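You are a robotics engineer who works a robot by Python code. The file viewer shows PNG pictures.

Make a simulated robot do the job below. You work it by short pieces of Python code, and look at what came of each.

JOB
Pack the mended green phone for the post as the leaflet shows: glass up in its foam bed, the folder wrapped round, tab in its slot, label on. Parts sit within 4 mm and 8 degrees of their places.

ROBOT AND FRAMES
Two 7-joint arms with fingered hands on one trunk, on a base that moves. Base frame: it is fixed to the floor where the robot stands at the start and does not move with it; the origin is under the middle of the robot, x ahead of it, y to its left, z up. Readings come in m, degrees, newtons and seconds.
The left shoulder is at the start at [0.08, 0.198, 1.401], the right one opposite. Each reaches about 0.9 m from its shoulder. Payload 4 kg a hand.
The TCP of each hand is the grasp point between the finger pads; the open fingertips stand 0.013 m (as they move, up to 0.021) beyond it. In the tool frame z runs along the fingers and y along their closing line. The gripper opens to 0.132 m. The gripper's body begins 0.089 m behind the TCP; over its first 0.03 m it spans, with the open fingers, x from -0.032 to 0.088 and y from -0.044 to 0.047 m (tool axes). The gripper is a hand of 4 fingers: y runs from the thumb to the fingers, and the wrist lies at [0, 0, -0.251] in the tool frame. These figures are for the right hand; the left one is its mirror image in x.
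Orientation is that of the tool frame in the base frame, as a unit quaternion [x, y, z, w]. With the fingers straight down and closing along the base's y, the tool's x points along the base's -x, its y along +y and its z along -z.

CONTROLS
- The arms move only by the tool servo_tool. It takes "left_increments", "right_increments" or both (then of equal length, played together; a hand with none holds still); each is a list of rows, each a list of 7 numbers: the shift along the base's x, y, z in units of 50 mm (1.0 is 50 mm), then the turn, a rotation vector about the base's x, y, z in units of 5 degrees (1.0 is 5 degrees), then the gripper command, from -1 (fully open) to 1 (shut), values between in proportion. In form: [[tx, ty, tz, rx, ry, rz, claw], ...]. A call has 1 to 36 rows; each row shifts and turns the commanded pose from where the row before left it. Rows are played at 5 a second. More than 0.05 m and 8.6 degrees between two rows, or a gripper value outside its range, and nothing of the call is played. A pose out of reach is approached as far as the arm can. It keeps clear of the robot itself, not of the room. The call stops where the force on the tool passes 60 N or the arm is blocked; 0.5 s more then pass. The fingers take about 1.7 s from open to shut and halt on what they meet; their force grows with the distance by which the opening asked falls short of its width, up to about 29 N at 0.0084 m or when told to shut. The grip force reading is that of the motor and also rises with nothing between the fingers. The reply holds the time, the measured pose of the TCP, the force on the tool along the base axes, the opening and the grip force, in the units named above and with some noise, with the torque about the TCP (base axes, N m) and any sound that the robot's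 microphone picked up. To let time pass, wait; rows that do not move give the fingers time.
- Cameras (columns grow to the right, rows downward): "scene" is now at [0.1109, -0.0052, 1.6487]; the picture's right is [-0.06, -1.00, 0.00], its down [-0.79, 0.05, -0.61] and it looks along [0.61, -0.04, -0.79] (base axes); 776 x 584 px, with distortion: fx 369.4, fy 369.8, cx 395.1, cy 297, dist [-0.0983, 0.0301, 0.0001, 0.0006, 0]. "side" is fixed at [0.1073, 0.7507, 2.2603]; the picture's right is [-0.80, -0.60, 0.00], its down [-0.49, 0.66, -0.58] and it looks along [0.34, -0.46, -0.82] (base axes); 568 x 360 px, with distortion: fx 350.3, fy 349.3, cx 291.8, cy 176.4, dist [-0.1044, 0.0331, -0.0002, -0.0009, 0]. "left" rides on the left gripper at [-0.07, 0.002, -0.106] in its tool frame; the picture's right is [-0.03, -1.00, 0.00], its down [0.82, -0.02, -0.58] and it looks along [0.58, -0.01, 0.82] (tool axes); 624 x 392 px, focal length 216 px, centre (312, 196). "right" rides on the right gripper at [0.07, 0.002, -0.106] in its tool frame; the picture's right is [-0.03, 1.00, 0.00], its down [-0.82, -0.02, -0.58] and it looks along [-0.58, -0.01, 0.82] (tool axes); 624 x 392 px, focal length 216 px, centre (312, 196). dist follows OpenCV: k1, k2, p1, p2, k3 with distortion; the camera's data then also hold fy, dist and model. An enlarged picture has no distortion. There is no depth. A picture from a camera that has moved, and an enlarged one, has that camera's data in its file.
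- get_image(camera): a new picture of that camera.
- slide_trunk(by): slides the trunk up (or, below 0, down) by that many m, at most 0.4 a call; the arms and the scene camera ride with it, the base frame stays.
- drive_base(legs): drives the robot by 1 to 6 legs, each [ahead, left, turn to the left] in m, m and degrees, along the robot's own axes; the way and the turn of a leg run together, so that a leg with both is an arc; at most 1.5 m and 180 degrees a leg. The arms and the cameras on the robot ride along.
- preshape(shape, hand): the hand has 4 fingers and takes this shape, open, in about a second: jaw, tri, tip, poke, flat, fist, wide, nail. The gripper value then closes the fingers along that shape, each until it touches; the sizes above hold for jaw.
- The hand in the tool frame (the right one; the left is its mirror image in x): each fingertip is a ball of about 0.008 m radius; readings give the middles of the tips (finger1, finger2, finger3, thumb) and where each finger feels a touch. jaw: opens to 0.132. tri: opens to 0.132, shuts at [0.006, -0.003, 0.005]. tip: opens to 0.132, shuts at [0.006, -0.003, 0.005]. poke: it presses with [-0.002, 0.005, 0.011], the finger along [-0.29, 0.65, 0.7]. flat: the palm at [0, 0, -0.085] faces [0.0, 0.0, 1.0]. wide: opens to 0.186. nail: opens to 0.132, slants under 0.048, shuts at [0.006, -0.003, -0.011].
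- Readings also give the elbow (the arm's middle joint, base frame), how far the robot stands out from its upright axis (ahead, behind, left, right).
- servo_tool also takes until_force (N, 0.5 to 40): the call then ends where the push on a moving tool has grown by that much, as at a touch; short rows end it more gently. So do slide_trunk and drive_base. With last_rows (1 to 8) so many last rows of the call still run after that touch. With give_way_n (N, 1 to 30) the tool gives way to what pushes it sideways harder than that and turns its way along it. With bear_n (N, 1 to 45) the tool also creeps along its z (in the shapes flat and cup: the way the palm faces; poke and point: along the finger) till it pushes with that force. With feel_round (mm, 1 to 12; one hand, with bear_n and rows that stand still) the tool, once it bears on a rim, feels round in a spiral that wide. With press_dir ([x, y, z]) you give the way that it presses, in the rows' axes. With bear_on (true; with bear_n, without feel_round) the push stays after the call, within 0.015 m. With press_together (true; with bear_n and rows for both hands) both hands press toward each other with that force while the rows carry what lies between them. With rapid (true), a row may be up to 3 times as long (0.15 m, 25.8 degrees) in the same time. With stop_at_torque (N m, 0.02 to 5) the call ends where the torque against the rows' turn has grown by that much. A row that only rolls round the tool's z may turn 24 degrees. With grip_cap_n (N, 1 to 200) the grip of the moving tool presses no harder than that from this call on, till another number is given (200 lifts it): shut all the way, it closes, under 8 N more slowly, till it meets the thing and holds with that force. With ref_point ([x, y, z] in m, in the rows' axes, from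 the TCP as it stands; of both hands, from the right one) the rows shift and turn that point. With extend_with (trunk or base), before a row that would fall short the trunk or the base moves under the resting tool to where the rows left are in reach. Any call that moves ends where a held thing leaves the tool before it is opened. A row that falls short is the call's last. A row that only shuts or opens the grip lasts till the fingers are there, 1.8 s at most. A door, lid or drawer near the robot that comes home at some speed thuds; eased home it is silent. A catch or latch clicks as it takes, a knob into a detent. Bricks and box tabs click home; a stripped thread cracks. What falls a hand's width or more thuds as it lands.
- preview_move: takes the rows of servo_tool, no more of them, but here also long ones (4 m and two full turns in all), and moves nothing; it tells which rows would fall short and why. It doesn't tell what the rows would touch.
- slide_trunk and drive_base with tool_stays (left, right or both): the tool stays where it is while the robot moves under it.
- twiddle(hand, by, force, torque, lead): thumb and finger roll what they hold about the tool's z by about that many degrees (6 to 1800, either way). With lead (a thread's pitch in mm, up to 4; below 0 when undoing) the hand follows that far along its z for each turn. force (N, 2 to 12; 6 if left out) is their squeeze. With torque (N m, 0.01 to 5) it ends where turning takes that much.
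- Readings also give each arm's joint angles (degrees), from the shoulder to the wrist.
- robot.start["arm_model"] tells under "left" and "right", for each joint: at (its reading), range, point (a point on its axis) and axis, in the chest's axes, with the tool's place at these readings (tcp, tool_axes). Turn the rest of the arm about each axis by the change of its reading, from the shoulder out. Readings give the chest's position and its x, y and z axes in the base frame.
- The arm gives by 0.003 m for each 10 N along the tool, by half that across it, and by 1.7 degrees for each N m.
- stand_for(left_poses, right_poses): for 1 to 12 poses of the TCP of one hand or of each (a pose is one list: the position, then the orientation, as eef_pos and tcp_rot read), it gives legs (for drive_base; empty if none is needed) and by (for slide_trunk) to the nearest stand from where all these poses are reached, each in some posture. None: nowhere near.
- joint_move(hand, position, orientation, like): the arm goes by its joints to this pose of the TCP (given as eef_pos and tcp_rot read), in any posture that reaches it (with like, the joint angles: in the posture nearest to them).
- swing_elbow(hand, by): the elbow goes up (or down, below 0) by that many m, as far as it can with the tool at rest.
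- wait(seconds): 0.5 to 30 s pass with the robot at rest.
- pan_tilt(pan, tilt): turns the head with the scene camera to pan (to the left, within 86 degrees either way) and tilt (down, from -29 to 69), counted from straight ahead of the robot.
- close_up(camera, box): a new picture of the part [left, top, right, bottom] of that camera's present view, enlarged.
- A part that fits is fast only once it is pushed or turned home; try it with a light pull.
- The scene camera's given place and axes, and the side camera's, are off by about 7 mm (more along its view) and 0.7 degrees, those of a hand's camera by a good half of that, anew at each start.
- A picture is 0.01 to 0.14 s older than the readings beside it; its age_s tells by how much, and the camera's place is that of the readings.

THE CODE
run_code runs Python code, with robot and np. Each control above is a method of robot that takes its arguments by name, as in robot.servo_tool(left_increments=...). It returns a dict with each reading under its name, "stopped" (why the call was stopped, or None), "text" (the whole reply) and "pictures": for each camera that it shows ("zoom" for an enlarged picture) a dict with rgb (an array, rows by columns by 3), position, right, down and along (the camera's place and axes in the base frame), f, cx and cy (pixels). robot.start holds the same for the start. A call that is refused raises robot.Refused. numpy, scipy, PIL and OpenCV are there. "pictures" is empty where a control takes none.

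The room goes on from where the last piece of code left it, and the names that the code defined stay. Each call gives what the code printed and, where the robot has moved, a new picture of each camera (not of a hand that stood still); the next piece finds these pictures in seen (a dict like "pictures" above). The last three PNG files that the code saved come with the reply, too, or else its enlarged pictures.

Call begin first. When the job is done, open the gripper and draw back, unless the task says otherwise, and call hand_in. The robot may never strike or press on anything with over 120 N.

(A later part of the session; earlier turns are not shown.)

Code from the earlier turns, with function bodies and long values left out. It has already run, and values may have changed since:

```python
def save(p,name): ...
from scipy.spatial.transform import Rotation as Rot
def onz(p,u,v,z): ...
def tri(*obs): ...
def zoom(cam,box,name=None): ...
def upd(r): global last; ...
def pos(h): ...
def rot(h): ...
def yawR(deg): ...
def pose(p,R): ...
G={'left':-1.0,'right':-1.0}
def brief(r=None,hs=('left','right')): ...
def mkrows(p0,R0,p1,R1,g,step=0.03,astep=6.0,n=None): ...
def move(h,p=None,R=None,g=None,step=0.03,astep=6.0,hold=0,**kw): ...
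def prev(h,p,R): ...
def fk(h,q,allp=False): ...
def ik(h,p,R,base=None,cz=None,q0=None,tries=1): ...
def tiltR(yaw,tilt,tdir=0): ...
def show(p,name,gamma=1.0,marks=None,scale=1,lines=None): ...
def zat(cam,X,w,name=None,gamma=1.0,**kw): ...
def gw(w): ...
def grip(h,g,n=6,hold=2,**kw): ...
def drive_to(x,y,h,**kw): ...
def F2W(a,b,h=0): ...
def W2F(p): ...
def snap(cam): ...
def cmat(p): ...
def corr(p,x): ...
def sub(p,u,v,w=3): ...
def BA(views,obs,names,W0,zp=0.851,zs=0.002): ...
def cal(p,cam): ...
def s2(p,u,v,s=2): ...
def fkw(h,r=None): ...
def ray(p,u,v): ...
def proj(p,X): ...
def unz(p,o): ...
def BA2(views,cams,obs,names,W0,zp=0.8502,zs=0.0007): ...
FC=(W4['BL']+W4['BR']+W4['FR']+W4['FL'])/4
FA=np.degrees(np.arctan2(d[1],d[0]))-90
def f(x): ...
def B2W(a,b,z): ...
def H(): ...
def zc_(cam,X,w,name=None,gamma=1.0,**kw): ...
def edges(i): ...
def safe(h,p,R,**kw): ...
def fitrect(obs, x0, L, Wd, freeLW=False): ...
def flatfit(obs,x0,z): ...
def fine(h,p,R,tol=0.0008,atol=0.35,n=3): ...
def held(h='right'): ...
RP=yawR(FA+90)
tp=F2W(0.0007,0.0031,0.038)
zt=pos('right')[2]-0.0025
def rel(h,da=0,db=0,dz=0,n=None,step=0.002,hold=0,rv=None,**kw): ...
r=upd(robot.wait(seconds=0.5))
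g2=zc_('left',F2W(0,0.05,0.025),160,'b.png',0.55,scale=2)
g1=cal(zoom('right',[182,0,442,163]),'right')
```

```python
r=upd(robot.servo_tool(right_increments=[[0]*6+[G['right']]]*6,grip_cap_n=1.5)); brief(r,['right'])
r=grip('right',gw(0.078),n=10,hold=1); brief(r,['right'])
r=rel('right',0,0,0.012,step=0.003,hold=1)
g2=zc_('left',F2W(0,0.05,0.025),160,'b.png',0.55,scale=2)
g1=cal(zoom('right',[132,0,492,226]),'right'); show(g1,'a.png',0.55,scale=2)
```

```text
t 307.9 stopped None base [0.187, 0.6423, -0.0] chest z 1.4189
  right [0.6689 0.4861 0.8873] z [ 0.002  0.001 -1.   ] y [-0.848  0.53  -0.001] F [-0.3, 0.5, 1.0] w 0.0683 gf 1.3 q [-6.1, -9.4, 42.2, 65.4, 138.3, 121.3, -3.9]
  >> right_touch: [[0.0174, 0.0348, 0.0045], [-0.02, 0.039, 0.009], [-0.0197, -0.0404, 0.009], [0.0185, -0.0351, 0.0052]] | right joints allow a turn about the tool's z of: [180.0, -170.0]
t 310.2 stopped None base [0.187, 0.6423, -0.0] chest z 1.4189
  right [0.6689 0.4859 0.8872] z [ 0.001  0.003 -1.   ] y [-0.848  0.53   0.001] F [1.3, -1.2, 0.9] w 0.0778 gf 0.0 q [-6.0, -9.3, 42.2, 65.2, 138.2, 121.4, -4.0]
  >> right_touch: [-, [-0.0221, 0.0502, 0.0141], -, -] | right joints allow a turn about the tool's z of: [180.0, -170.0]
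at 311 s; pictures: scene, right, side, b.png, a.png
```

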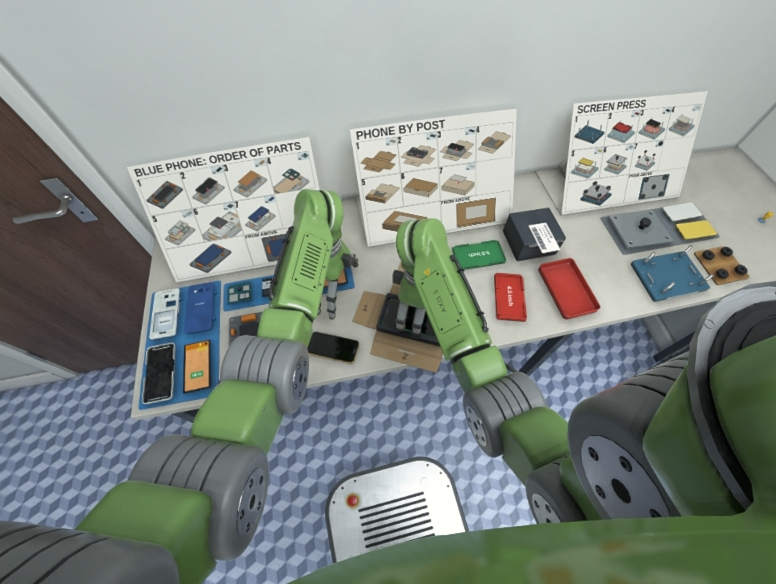

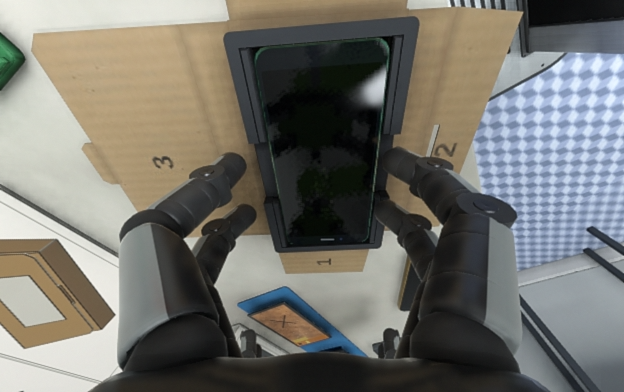

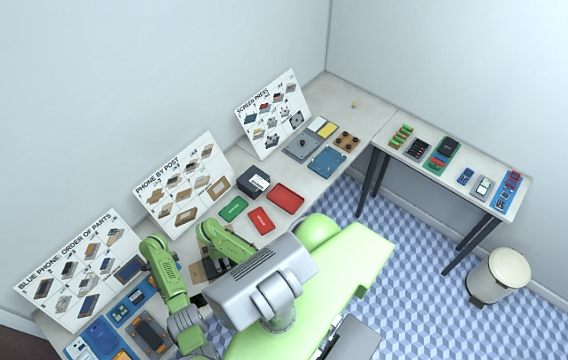

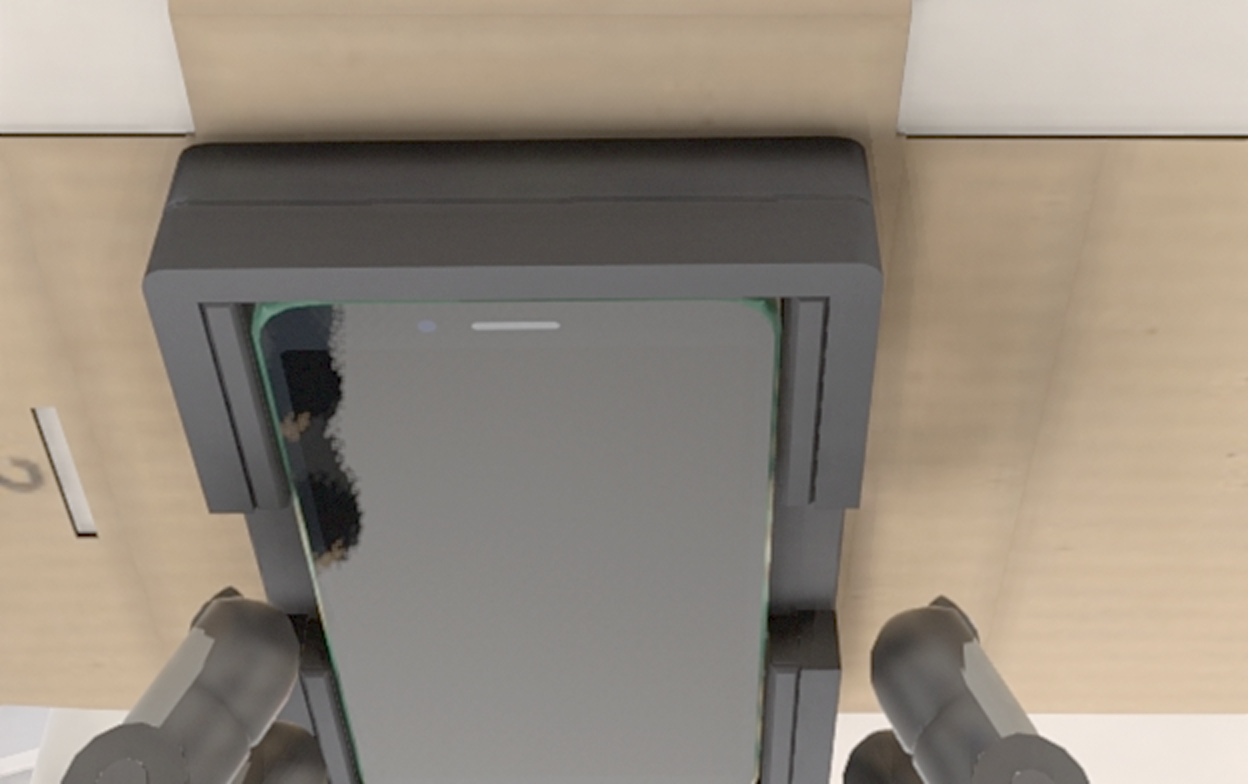

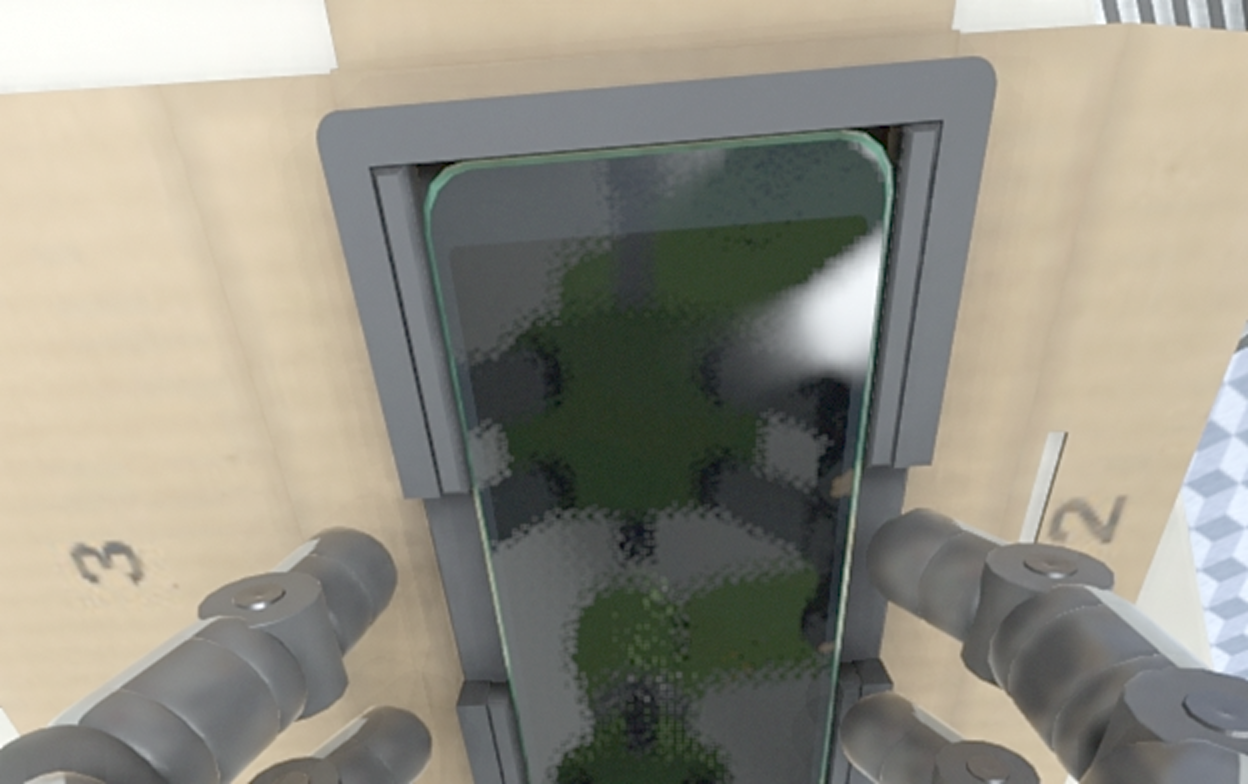

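```python
r=rel('right',0,0,0.04,step=0.015)
r=grip('right',-1,n=2,hold=0)
r=safe('right',F2W(-0.005,-0.03,0.11),tiltR(FA+90,10,FA-90)); r=upd(robot.wait(seconds=0.5))
g1=zc_('right',F2W(-0.005,0,0.02),330,'a.png',0.6,scale=2)
g2=zc_('left',F2W(0,0.0,0.02),190,'b.png',0.6,scale=2)
```

```text
at 316 s; pictures: scene, right, side, a.png, b.png
```

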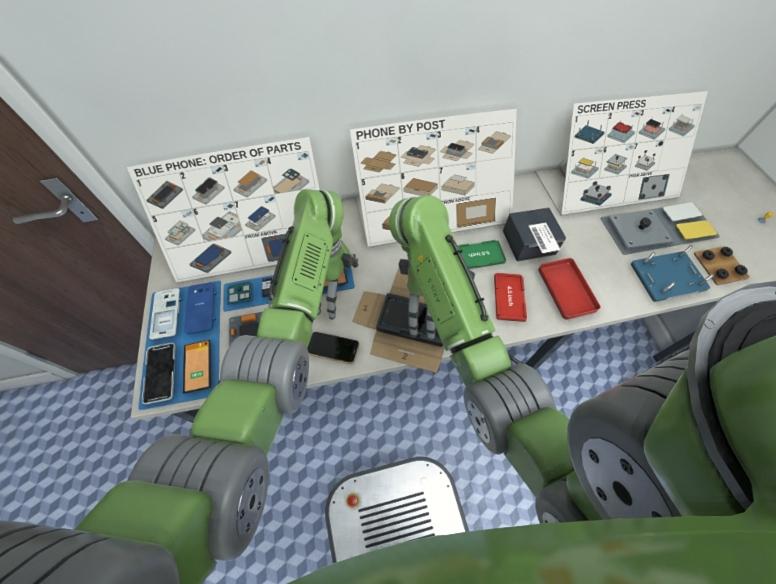

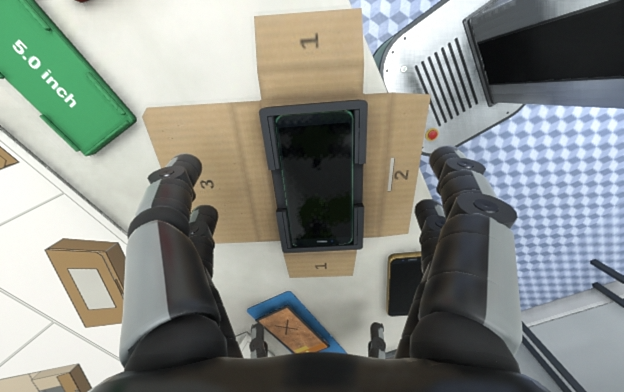

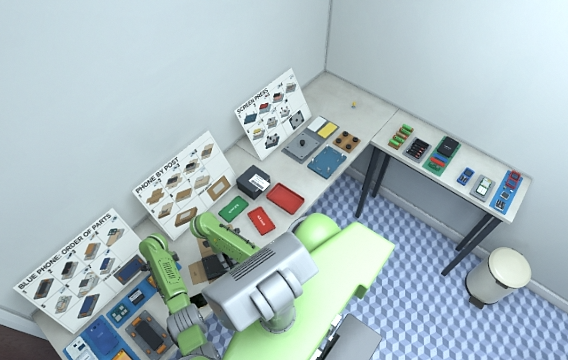

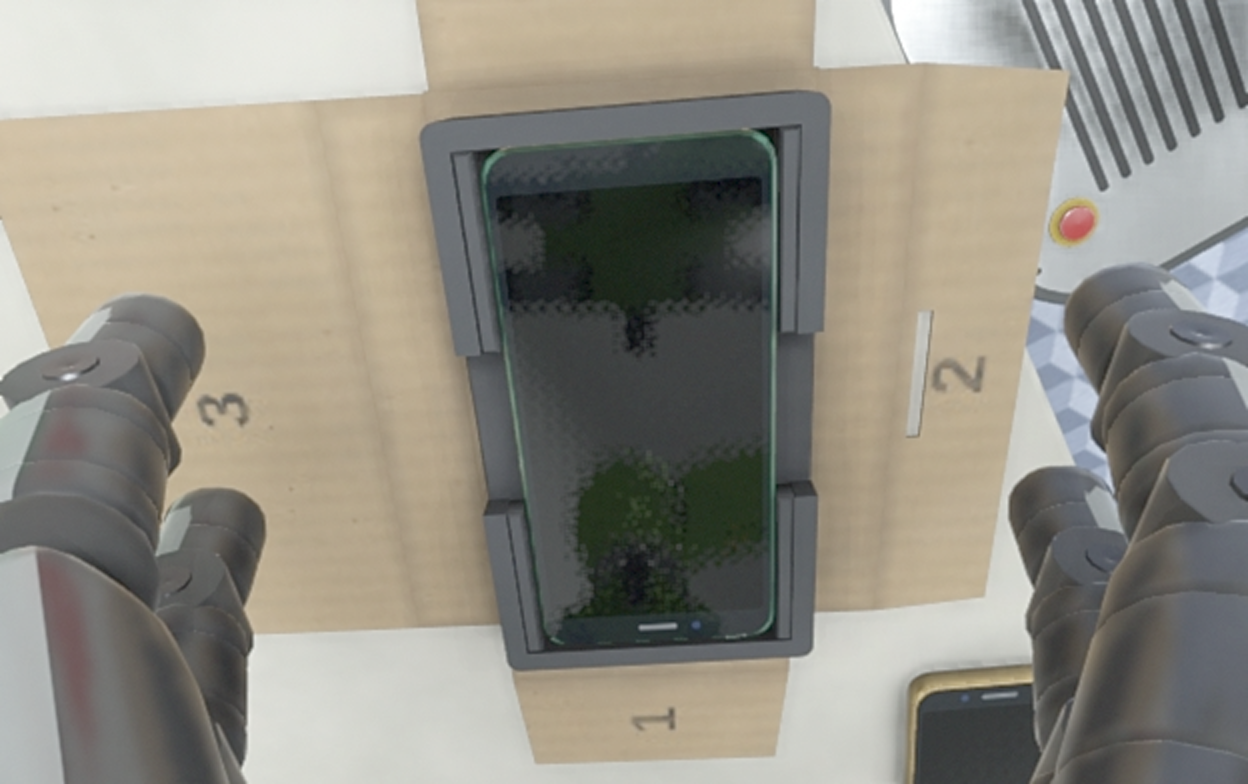

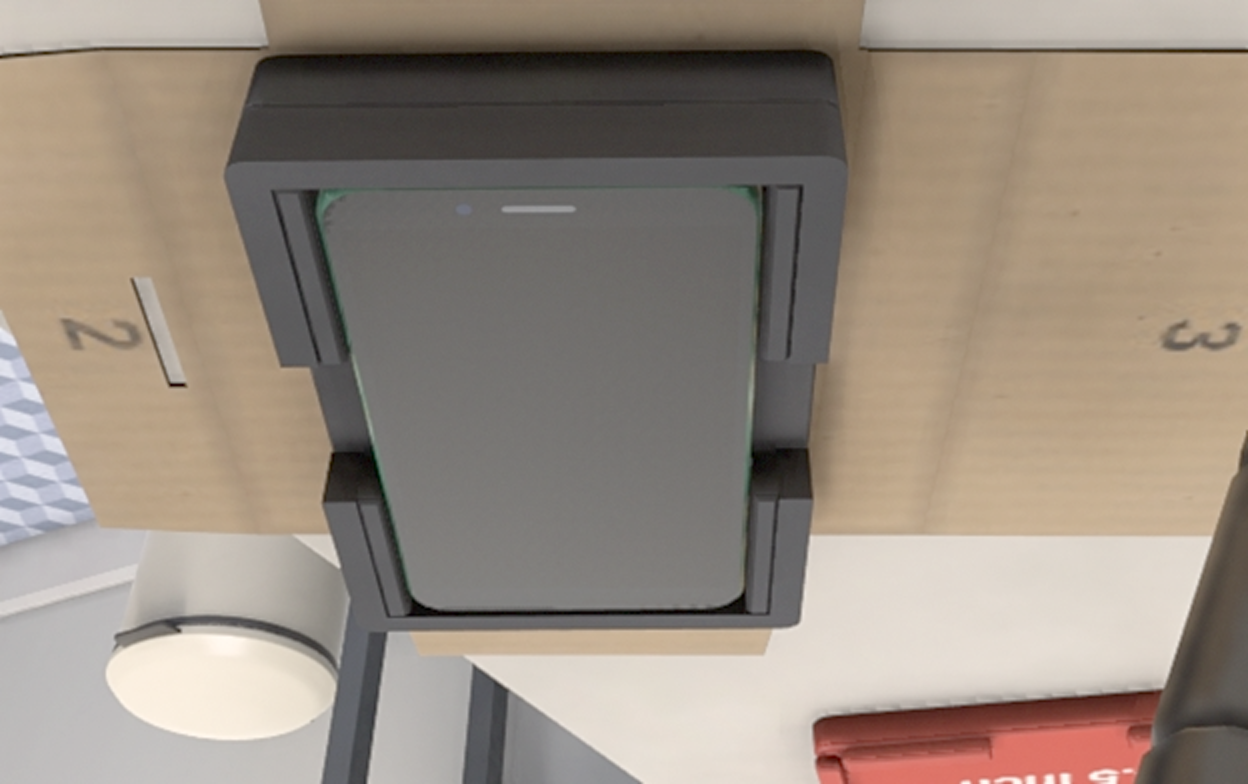

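```python
ZT=0.850; ZC=0.851
MOD={'BL':(48.6,83.4),'BR':(48.6,-83.4),'FL':(-48.6,83.4),'FR':(-48.6,-83.4),'F2L':(-111.9,79),'F2R':(-111.9,-79),'L1far':(44.3,146.9),'L1near':(-44.3,146.9),'R1far':(44.3,-146.9),'R1near':(-44.3,-146.9),'tabL':(170.3,18.4),'tabR':(170.3,-18.4),'lidL':(170.2,75.3),'lidR':(170.2,-75.3),'lidL2':(162,83.2),'lidR2':(162,-83.2),'slotTL':(-80.5,19.7),'slotTR':(-80.5,-19.7),'slotBL':(-84.5,19.7),'slotBR':(-84.5,-19.7),'cr2L':(-76.2,83.2),'cr2R':(-76.2,-83.2)}
def rigid(A,B):
    A=np.array(A,float)[:,:2];B=np.array(B,float)[:,:2]; a=A-A.mean(0); b=B-B.mean(0)
    th=np.arctan2((a[:,0]*b[:,1]-a[:,1]*b[:,0]).sum(),(a*b).sum()); R=np.array([[np.cos(th),-np.sin(th)],[np.sin(th),np.cos(th)]])
    t=B.mean(0)-R@A.mean(0); return t,np.degrees(th),((A@R.T+t-B)*1000).round(1)
def setF(obs):
    global FC,FA
    t,th,res=rigid([np.array(MOD[k])/1000 for k,_ in obs],[onz(*o,ZC) for _,o in obs])
    FC=np.r_[t,ZC]; FA=th; print('folder',FC,round(FA,2),'res',np.abs(res).max())
setF([('BR',s2(g1,427,93)),('FR',s2(g1,815,68)),('F2R',s2(g1,1069,70)),('F2L',s2(g1,985,597)),('L1far',s2(g1,535,764)),('L1near',s2(g1,775,756)),('FL',s2(g2,268,48)),('BL',s2(g2,862,49)),('F2R',s2(g2,97,527))])
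BED=[(0.041,0.074),(0.041,-0.074),(-0.041,-0.074),(-0.041,0.074)]
pts=[W2F(onz(*s2(g1,*uv),0.873)) for uv in [(528,654),(451,153),(801,126),(793,638)]]; print(np.array(pts)*1000); print(rigid(BED,pts))
pts=[W2F(onz(*s2(g2,*uv),0.873)) for uv in [(803,185),(771,613),(391,617),(272,190)]]; print(np.array(pts)*1000); print(rigid(BED,pts))
for a,b in [((657,627),(538,209)),((696,625),(463,209)),((528,654),(803,185))]:
    X,e=tri(s2(g1,*a),s2(g2,*b)); print(W2F(X)*1000,e)
```

```text
folder [0.6616 0.4846 0.851 ] -30.75 res 1.4
[[ 37.3261  78.6286  23.    ]
 [ 40.1937 -69.8275  23.    ]
 [-42.0907 -71.2355  23.    ]
 [-45.2898  76.2112  23.    ]]
(array([-0.0025,  0.0034]), np.float64(1.2109614709297676), array([[-0.4, -0.3],
       [-0.1,  0.2],
       [ 0.2, -0.2],
       [ 0.3,  0.4]]))
[[ 38.6917  76.6526  23.    ]
 [ 41.6895 -71.3074  23.    ]
 [-40.1219 -72.9099  23.    ]
 [-43.4539  75.4415  23.    ]]
(array([-0.0008,  0.002 ]), np.float64(1.1672956756076005), array([[-0. ,  0.1],
       [ 0. ,  0.1],
       [-0.2,  0.1],
       [ 0.2, -0.3]]))
[-3.007  70.2523 22.744 ] [0.0005, 0.0005]
[-14.9122  70.0779  22.6499] [0.0006, 0.0006]
[37.8433 78.0274 23.8728] [0.0007, 0.0007]
at 316 s; pictures: none, as the robot has not moved
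```

```python
r=grip('right',gw(0.105),n=2,hold=0,grip_cap_n=200)
r=safe('right',F2W(-0.0017,0.0027,0.08),yawR(FA+1.2))
r=safe('right',F2W(-0.0017,0.0027,0.043),yawR(FA+1.2),step=0.012)
r=rel('right',0,0,-0.012,step=0.001,until_force=3); print(W2F(pos('right'))*1000); brief(r,['right'])
r=upd(robot.servo_tool(right_increments=[[0]*6+[G['right']]]*10,bear_n=14)); print(W2F(pos('right'))*1000); brief(r,['right'])
r=rel('right',0,0,0.02,step=0.004)
g3=zc_('left',F2W(0,0.0,0.02),190,'b.png',0.6,scale=2)
```

```text
[-1.7654  0.9839 36.8   ]
t 324.0 stopped stopped in row 9 (right hand): the force on the tool changed by as much as was asked; the commanded pose now lies on the row's line, as far along as the tool got base [0.187, 0.6423, -0.0] chest z 1.4192
  right [0.6606 0.4863 0.8868] z [ 0.001  0.002 -1.   ] y [0.493 0.87  0.002] F [-0.1, 0.7, 0.4] w 0.1048 gf 0.1 q [-6.4, -2.5, 23.9, 81.1, 134.2, 128.3, 79.9]
  >> right joints allow a turn about the tool's z of: [90.0, -260.0] | stopped in row 9 (right hand): the force on the tool changed by as much as was asked; the commanded pose now lies on the row's line, as far along as the tool got
[-0.5232  3.0031 37.    ]
t 326.3 stopped None base [0.187, 0.6423, -0.0] chest z 1.4181
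  right [0.6627 0.4874 0.887 ] z [ 0.005 -0.003 -1.   ] y [ 0.493  0.87  -0.   ] F [-2.4, 1.4, 13.7] w 0.1061 gf 0.1 q [-6.5, -1.9, 23.4, 80.7, 134.5, 127.3, 80.6]
  >> right_touch: [[0.02, 0.0649, 0.0132], [-0.015, 0.0654, 0.0129], [-0.0162, -0.0656, 0.0132], [0.0211, -0.0654, 0.0126]] | right joints allow a turn about the tool's z of: [90.0, -260.0]
at 328 s; pictures: scene, right, side, b.png
```

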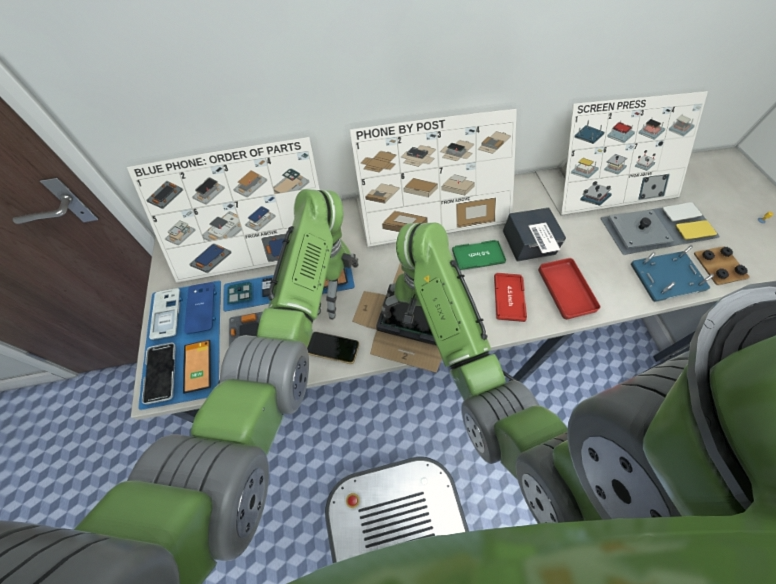

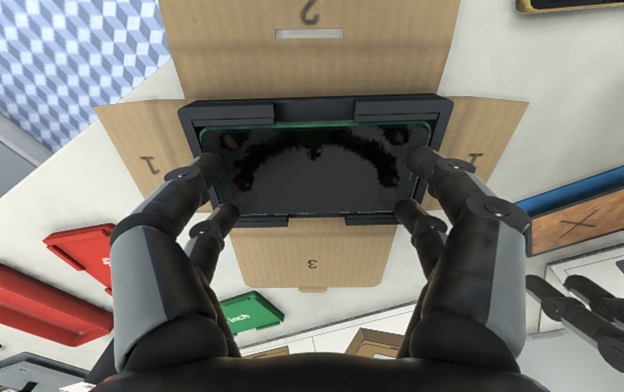

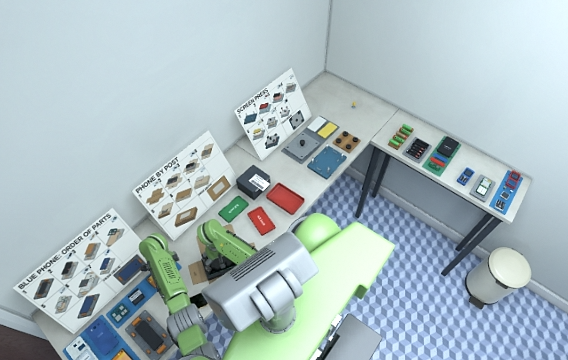

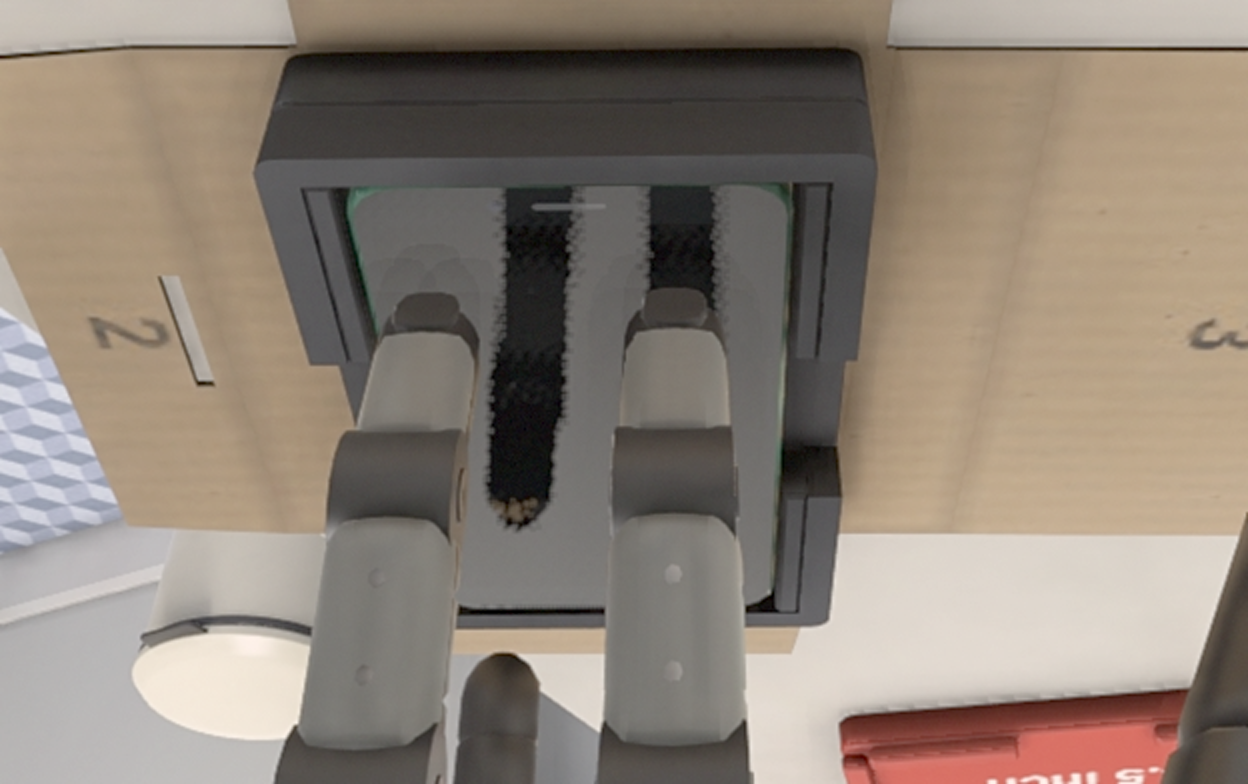

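```python
r=rel('right',0,0,0.03,step=0.015)
r=grip('right',gw(0.12),n=2,hold=0)
RB=yawR(FA+90+1.2)
r=safe('right',F2W(-0.0007,-0.045,0.07),RB)
r=safe('right',F2W(-0.0007,-0.045,0.020),RB,step=0.008,until_force=3); r=fine('right',F2W(-0.0007,-0.045,0.020),RB); print(W2F(pos('right'))*1000)
r=grip('right',gw(0.083),n=10,hold=2,grip_cap_n=14); brief(r,['right'])
r=rel('right',0,0,0.0035,step=0.001,hold=3); brief(r,['right']); print(r['right_moment'])
g2=zc_('left',F2W(0,0.04,0.02),170,'b.png',0.6,scale=2)
g1=cal(zoom('right',[182,60,442,223]),'right'); show(g1,'a.png',0.55,scale=2)
```

```text
[ -0.3054 -45.2749  20.2   ]
t 339.7 stopped None base [0.187, 0.6423, -0.0] chest z 1.419
  right [0.6382 0.4459 0.8701] z [ 0.003 -0.001 -1.   ] y [-0.869  0.495 -0.003] F [-1.1, -0.4, -0.6] w 0.0921 gf 13.1 q [-0.6, -12.8, 35.5, 75.7, 138.1, 121.6, -11.7]
  >> right_touch: [[0.0182, 0.0482, 0.0059], [-0.018, 0.0472, 0.0065], [-0.0186, -0.0492, 0.0063], [0.0178, -0.0476, 0.0065]] | right joints allow a turn about the tool's z of: [180.0, -170.0]
t 341.2 stopped None base [0.187, 0.6423, -0.0] chest z 1.419
  right [0.6385 0.4465 0.8735] z [-0.001 -0.003 -1.   ] y [-0.869  0.495 -0.001] F [-0.8, 0.0, -1.8] w 0.0921 gf 14.0 q [-0.6, -13.0, 36.1, 75.9, 137.4, 122.6, -12.3]
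  >> right_touch: [[0.0186, 0.0483, 0.0059], [-0.0185, 0.0478, 0.0059], [-0.0179, -0.049, 0.0062], [0.0175, -0.0471, 0.0053]] | right joints allow a turn about the tool's z of: [190.0, -170.0]
[-0.09, 0.04, 0.02]
at 341 s; pictures: scene, right, side, b.png, a.png
```

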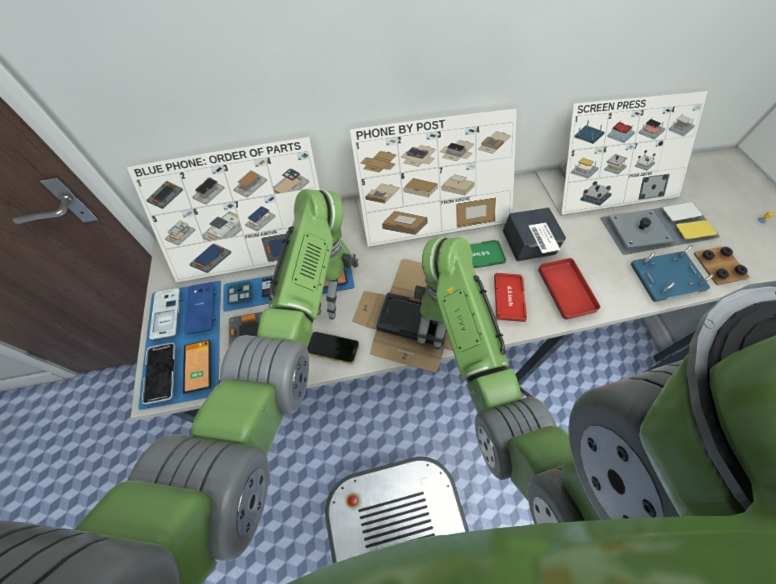

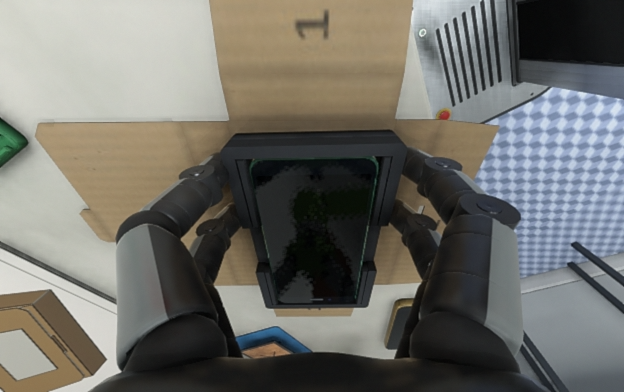

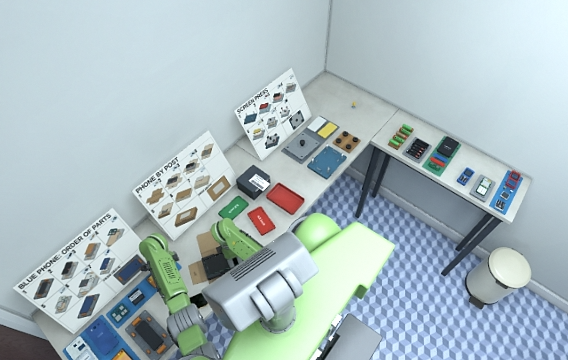

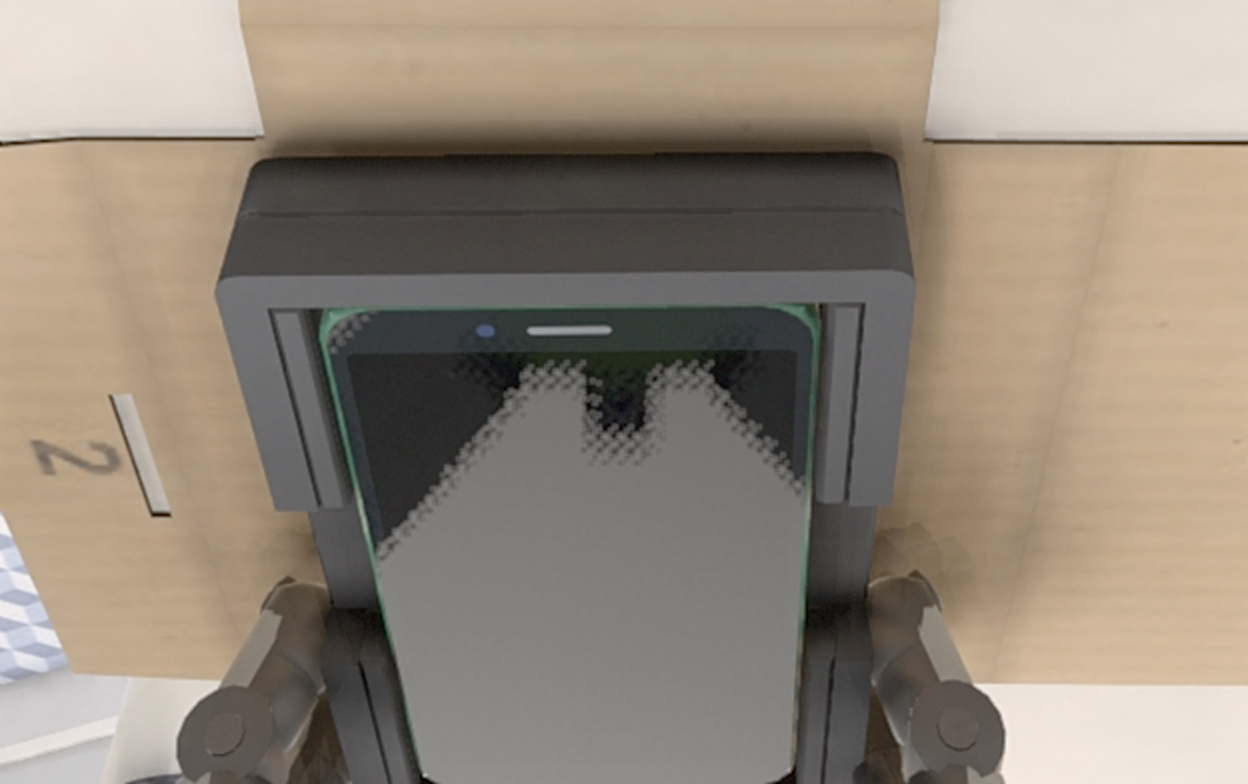

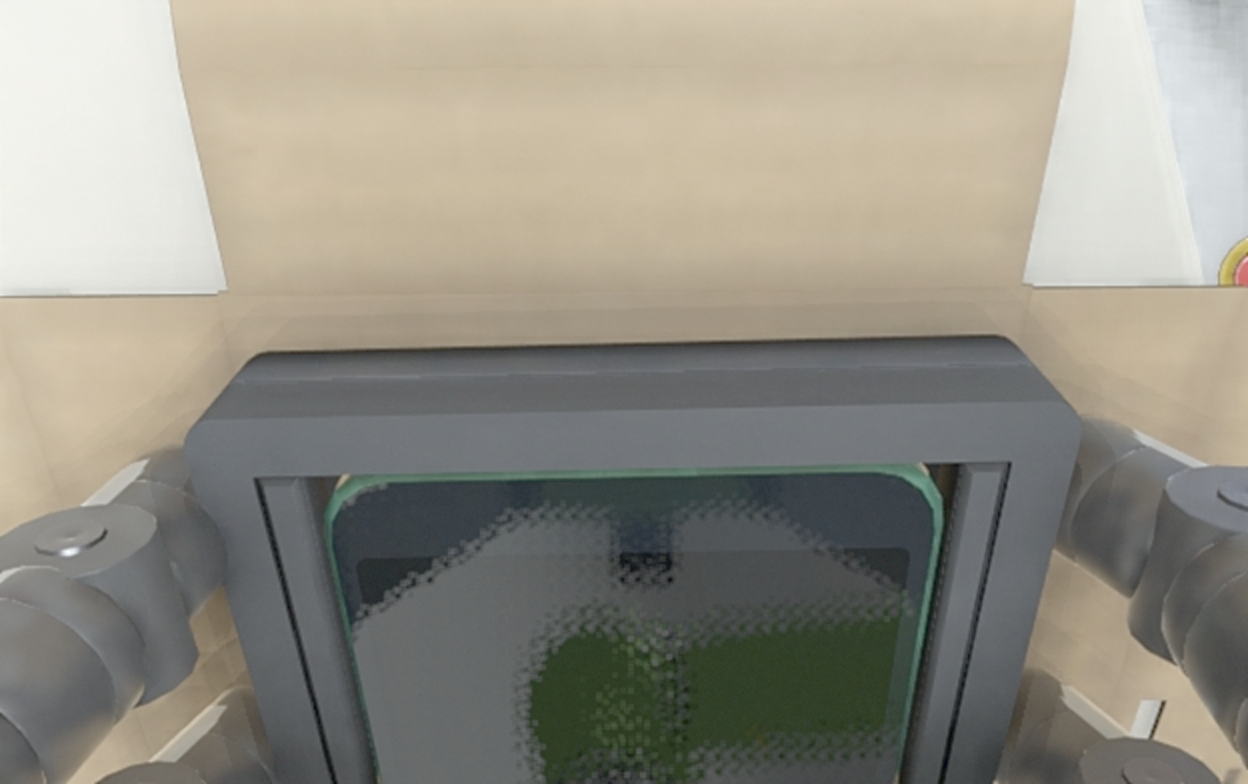

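```python
r=rel('right',0.0009,-0.0025,0,n=4,rv=[0,0,-1.05],hold=2)
r=rel('right',0,0,-0.008,step=0.001,until_force=3); r=upd(robot.wait(seconds=0.5)); brief(r,['right']); print(W2F(pos('right'))*1000)
g2=zc_('left',F2W(0,0.04,0.02),170,'b.png',0.6,scale=2)
g1=cal(zoom('right',[182,60,442,223]),'right'); show(g1,'a.png',0.55,scale=2)
```

```text
t 345.1 stopped None base [0.1869, 0.6423, -0.0] chest z 1.419
  right [0.637  0.4428 0.8712] z [ 0.002  0.001 -1.   ] y [-0.859  0.512 -0.001] F [-0.2, 0.0, -0.2] w 0.0918 gf 14.1 q [-0.1, -12.8, 35.4, 75.8, 138.2, 121.6, -11.2]
  >> right_touch: [[0.0186, 0.0484, 0.0061], [-0.0181, 0.0474, 0.0067], [-0.0177, -0.049, 0.0063], [0.0173, -0.0473, 0.0061]]
[  0.1974 -48.4666  21.2   ]
at 345 s; pictures: scene, right, side, b.png, a.png
```

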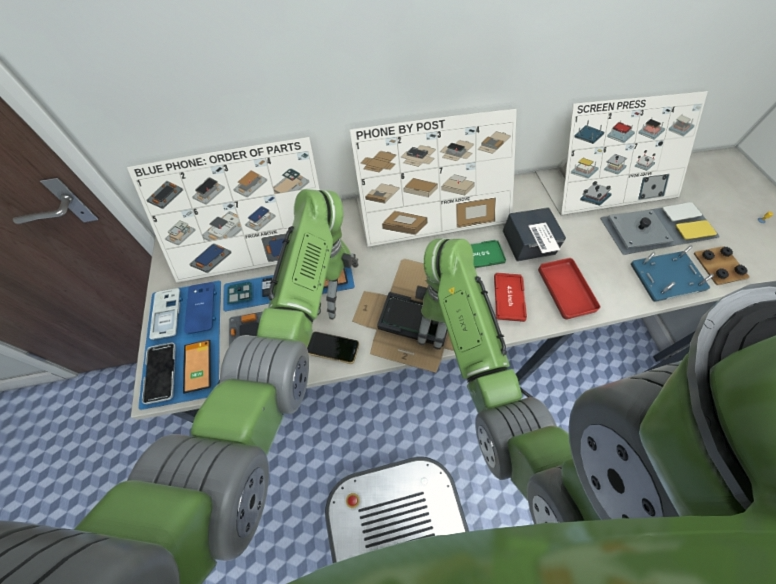

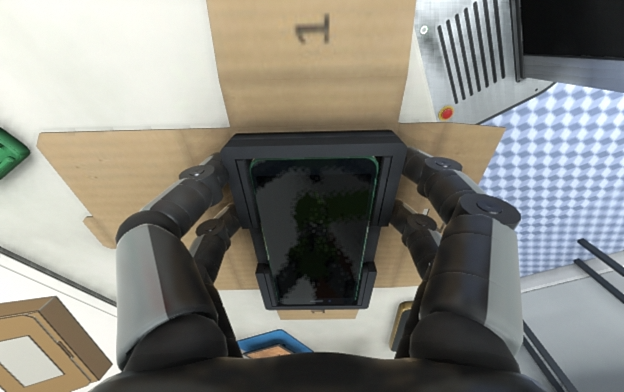

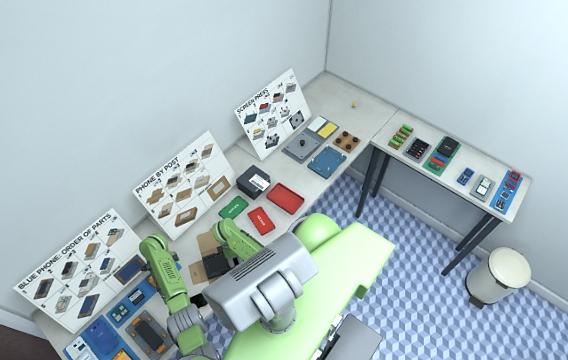

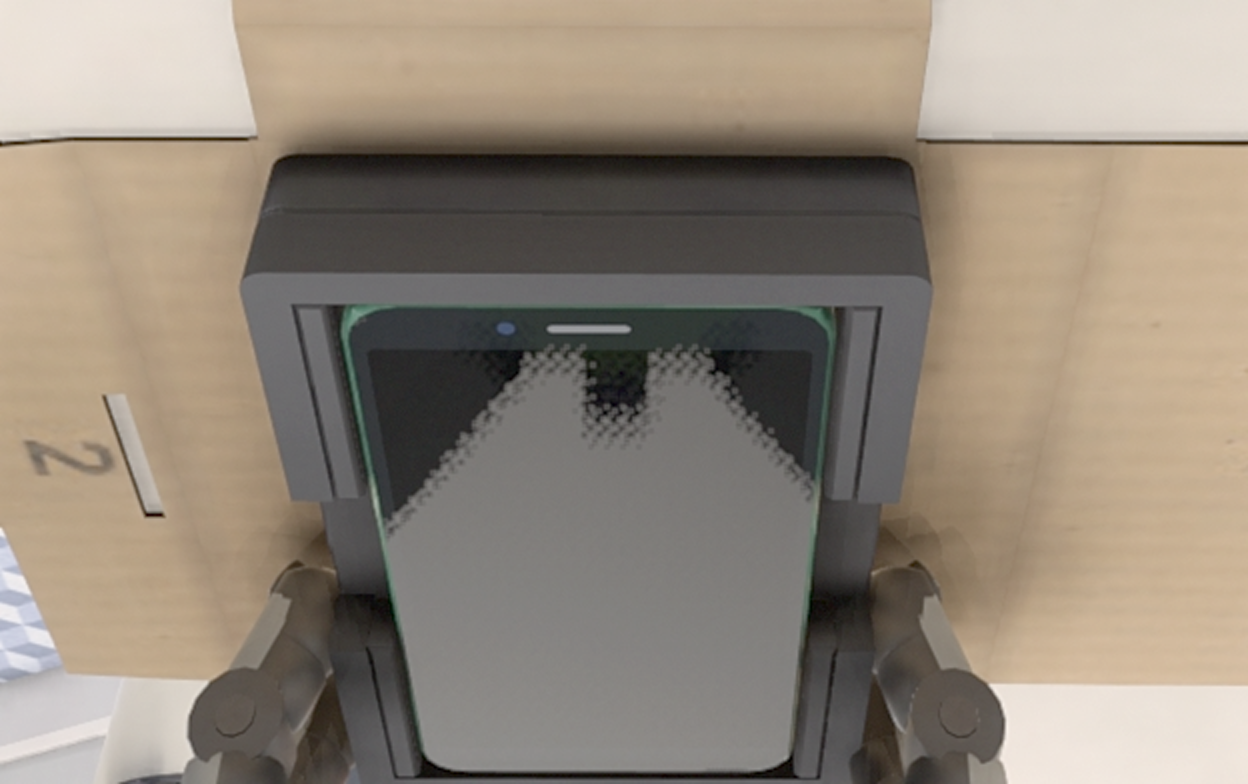

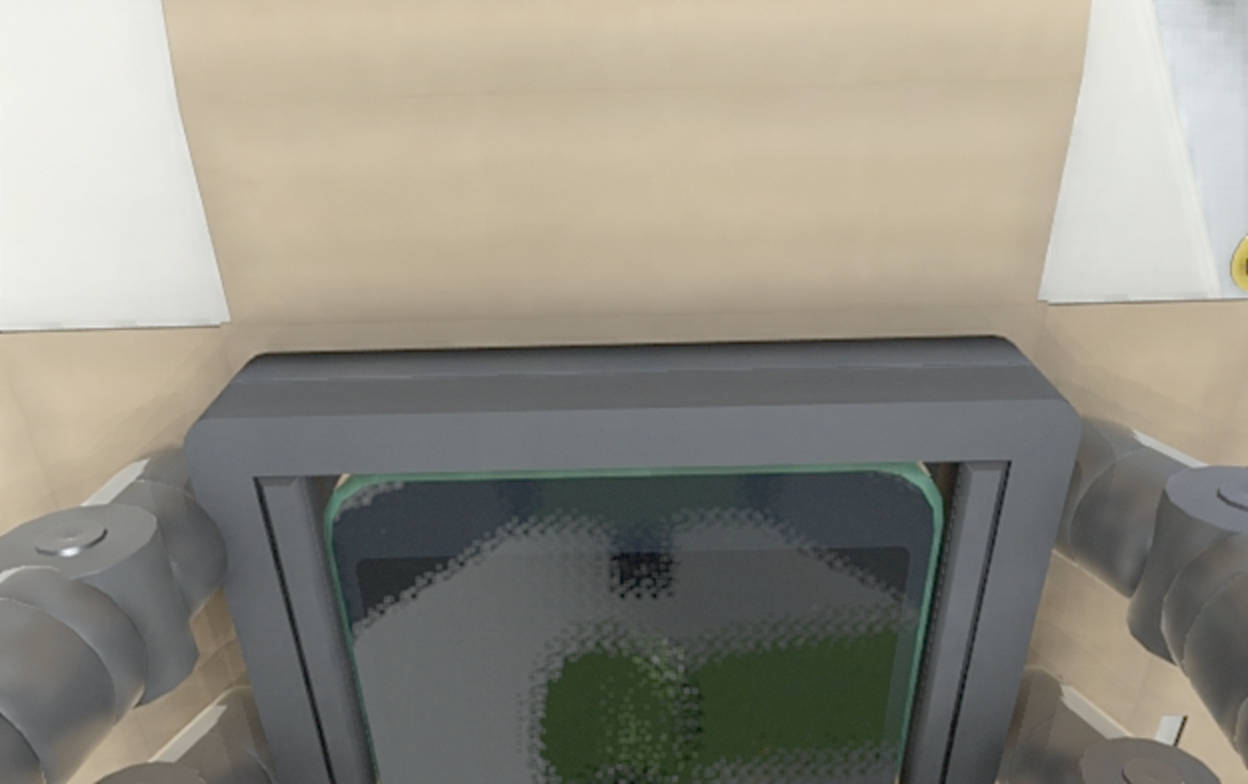

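```python
g4=zc_('left',F2W(0,0.1,0.0),260)
def cont(cam,X,w=0): pass
setF([('FL',s2(g2,258,138)),('BL',s2(g2,918,140)),('F2R',s2(g2,64,674)),('BR',s2(g1,229,322)),('FR',s2(g1,1041,300))])
r=upd(robot.servo_tool(right_increments=[[0]*6+[G['right']]]*6,bear_n=6,bear_on=True)); brief(r,['right'])
r=upd(robot.preshape(shape='nail',hand='left')); r=grip('left',gw(0.016),n=4,hold=2)
RN=tiltR(FA+180,6,FA-90)
r=safe('left',F2W(0,0.15,0.05),RN); 
r=safe('left',F2W(0,0.142,0.012),RN,step=0.01); r=fine('left',F2W(0,0.142,0.012),RN); brief(r); print(r['left_fingertips'])
r=rel('left',0,0,-0.016,step=0.001,until_force=2.5); brief(r,['left']); print(W2F(pos('left'))*1000)
h1=zc_('left',F2W(0,0.145,0.0),200,'a.png',0.7,scale=2)
h2=zc_('right',F2W(0,0.145,0.01),110,'b.png',0.7,scale=2)
```

```text
folder [0.6616 0.4833 0.851 ] -30.99 res 0.8
t 346.5 stopped None base [0.1869, 0.6423, -0.0] chest z 1.4185
  right [0.6371 0.4428 0.8707] z [ 0.003  0.002 -1.   ] y [-0.859  0.512 -0.002] F [-1.4, 0.2, 6.5] w 0.0917 gf 14.2 q [0.0, -12.6, 35.2, 75.7, 138.4, 121.3, -11.1]
  >> right_touch: [[0.0183, 0.0481, 0.0055], [-0.0184, 0.0477, 0.0056], [-0.0181, -0.0489, 0.0062], [0.0182, -0.0477, 0.0062]] | right joints allow a turn about the tool's z of: [180.0, -170.0]
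t 358.5 stopped None base [0.187, 0.6423, -0.0] chest z 1.4185
  left [0.7328 0.6043 0.8625] z [-0.052 -0.089 -0.995] y [-0.513 -0.852  0.103] F [0.2, 0.4, -0.4] w 0.0146 gf 0.0 q [-23.8, 31.1, 7.6, 48.1, 152.4, 105.8, 49.2]
  right [0.6372 0.4428 0.8707] z [ 0.003  0.002 -1.   ] y [-0.859  0.512 -0.002] F [-1.8, 0.2, 6.4] w 0.0917 gf 14.2 q [0.0, -12.6, 35.1, 75.7, 138.4, 121.3, -11.1]
  >> right_touch: [[0.0179, 0.0477, 0.0064], [-0.0184, 0.0476, 0.0057], [-0.0179, -0.0488, 0.0062], [0.0182, -0.048, 0.0063]] | left joints allow a turn about the tool's z of: [220.0, -120.0]
[[-0.0172, 0.0156, -0.0109], [0.0171, 0.0157, -0.0107], [0.0177, -0.0157, -0.011], [-0.0177, -0.0164, -0.0114]]
t 362.2 stopped stopped in row 16 (left hand): the force on the tool changed by as much as was asked; the commanded pose now lies on the row's line, as far along as the tool got base [0.187, 0.6423, -0.0] chest z 1.4185
  left [0.7332 0.6058 0.8483] z [-0.054 -0.089 -0.995] y [-0.513 -0.852  0.104] F [0.3, 0.3, -0.6] w 0.0146 gf 0.1 q [-23.8, 32.6, 5.6, 45.8, 154.2, 102.1, 50.6]
  >> right_touch: [[0.0182, 0.0477, 0.0061], [-0.0181, 0.0468, 0.0056], [-0.0183, -0.0486, 0.0064], [0.0168, -0.0479, 0.0067]] | left joints allow a turn about the tool's z of: [220.0, -120.0] | stopped in row 16 (left hand): the force on the tool changed by as much as was asked; the commanded pose now lies on the row's line, as far along as the tool got
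[ -1.6991 141.9252  -1.7   ]
at 362 s; pictures: scene, left, side, a.png, b.png
```

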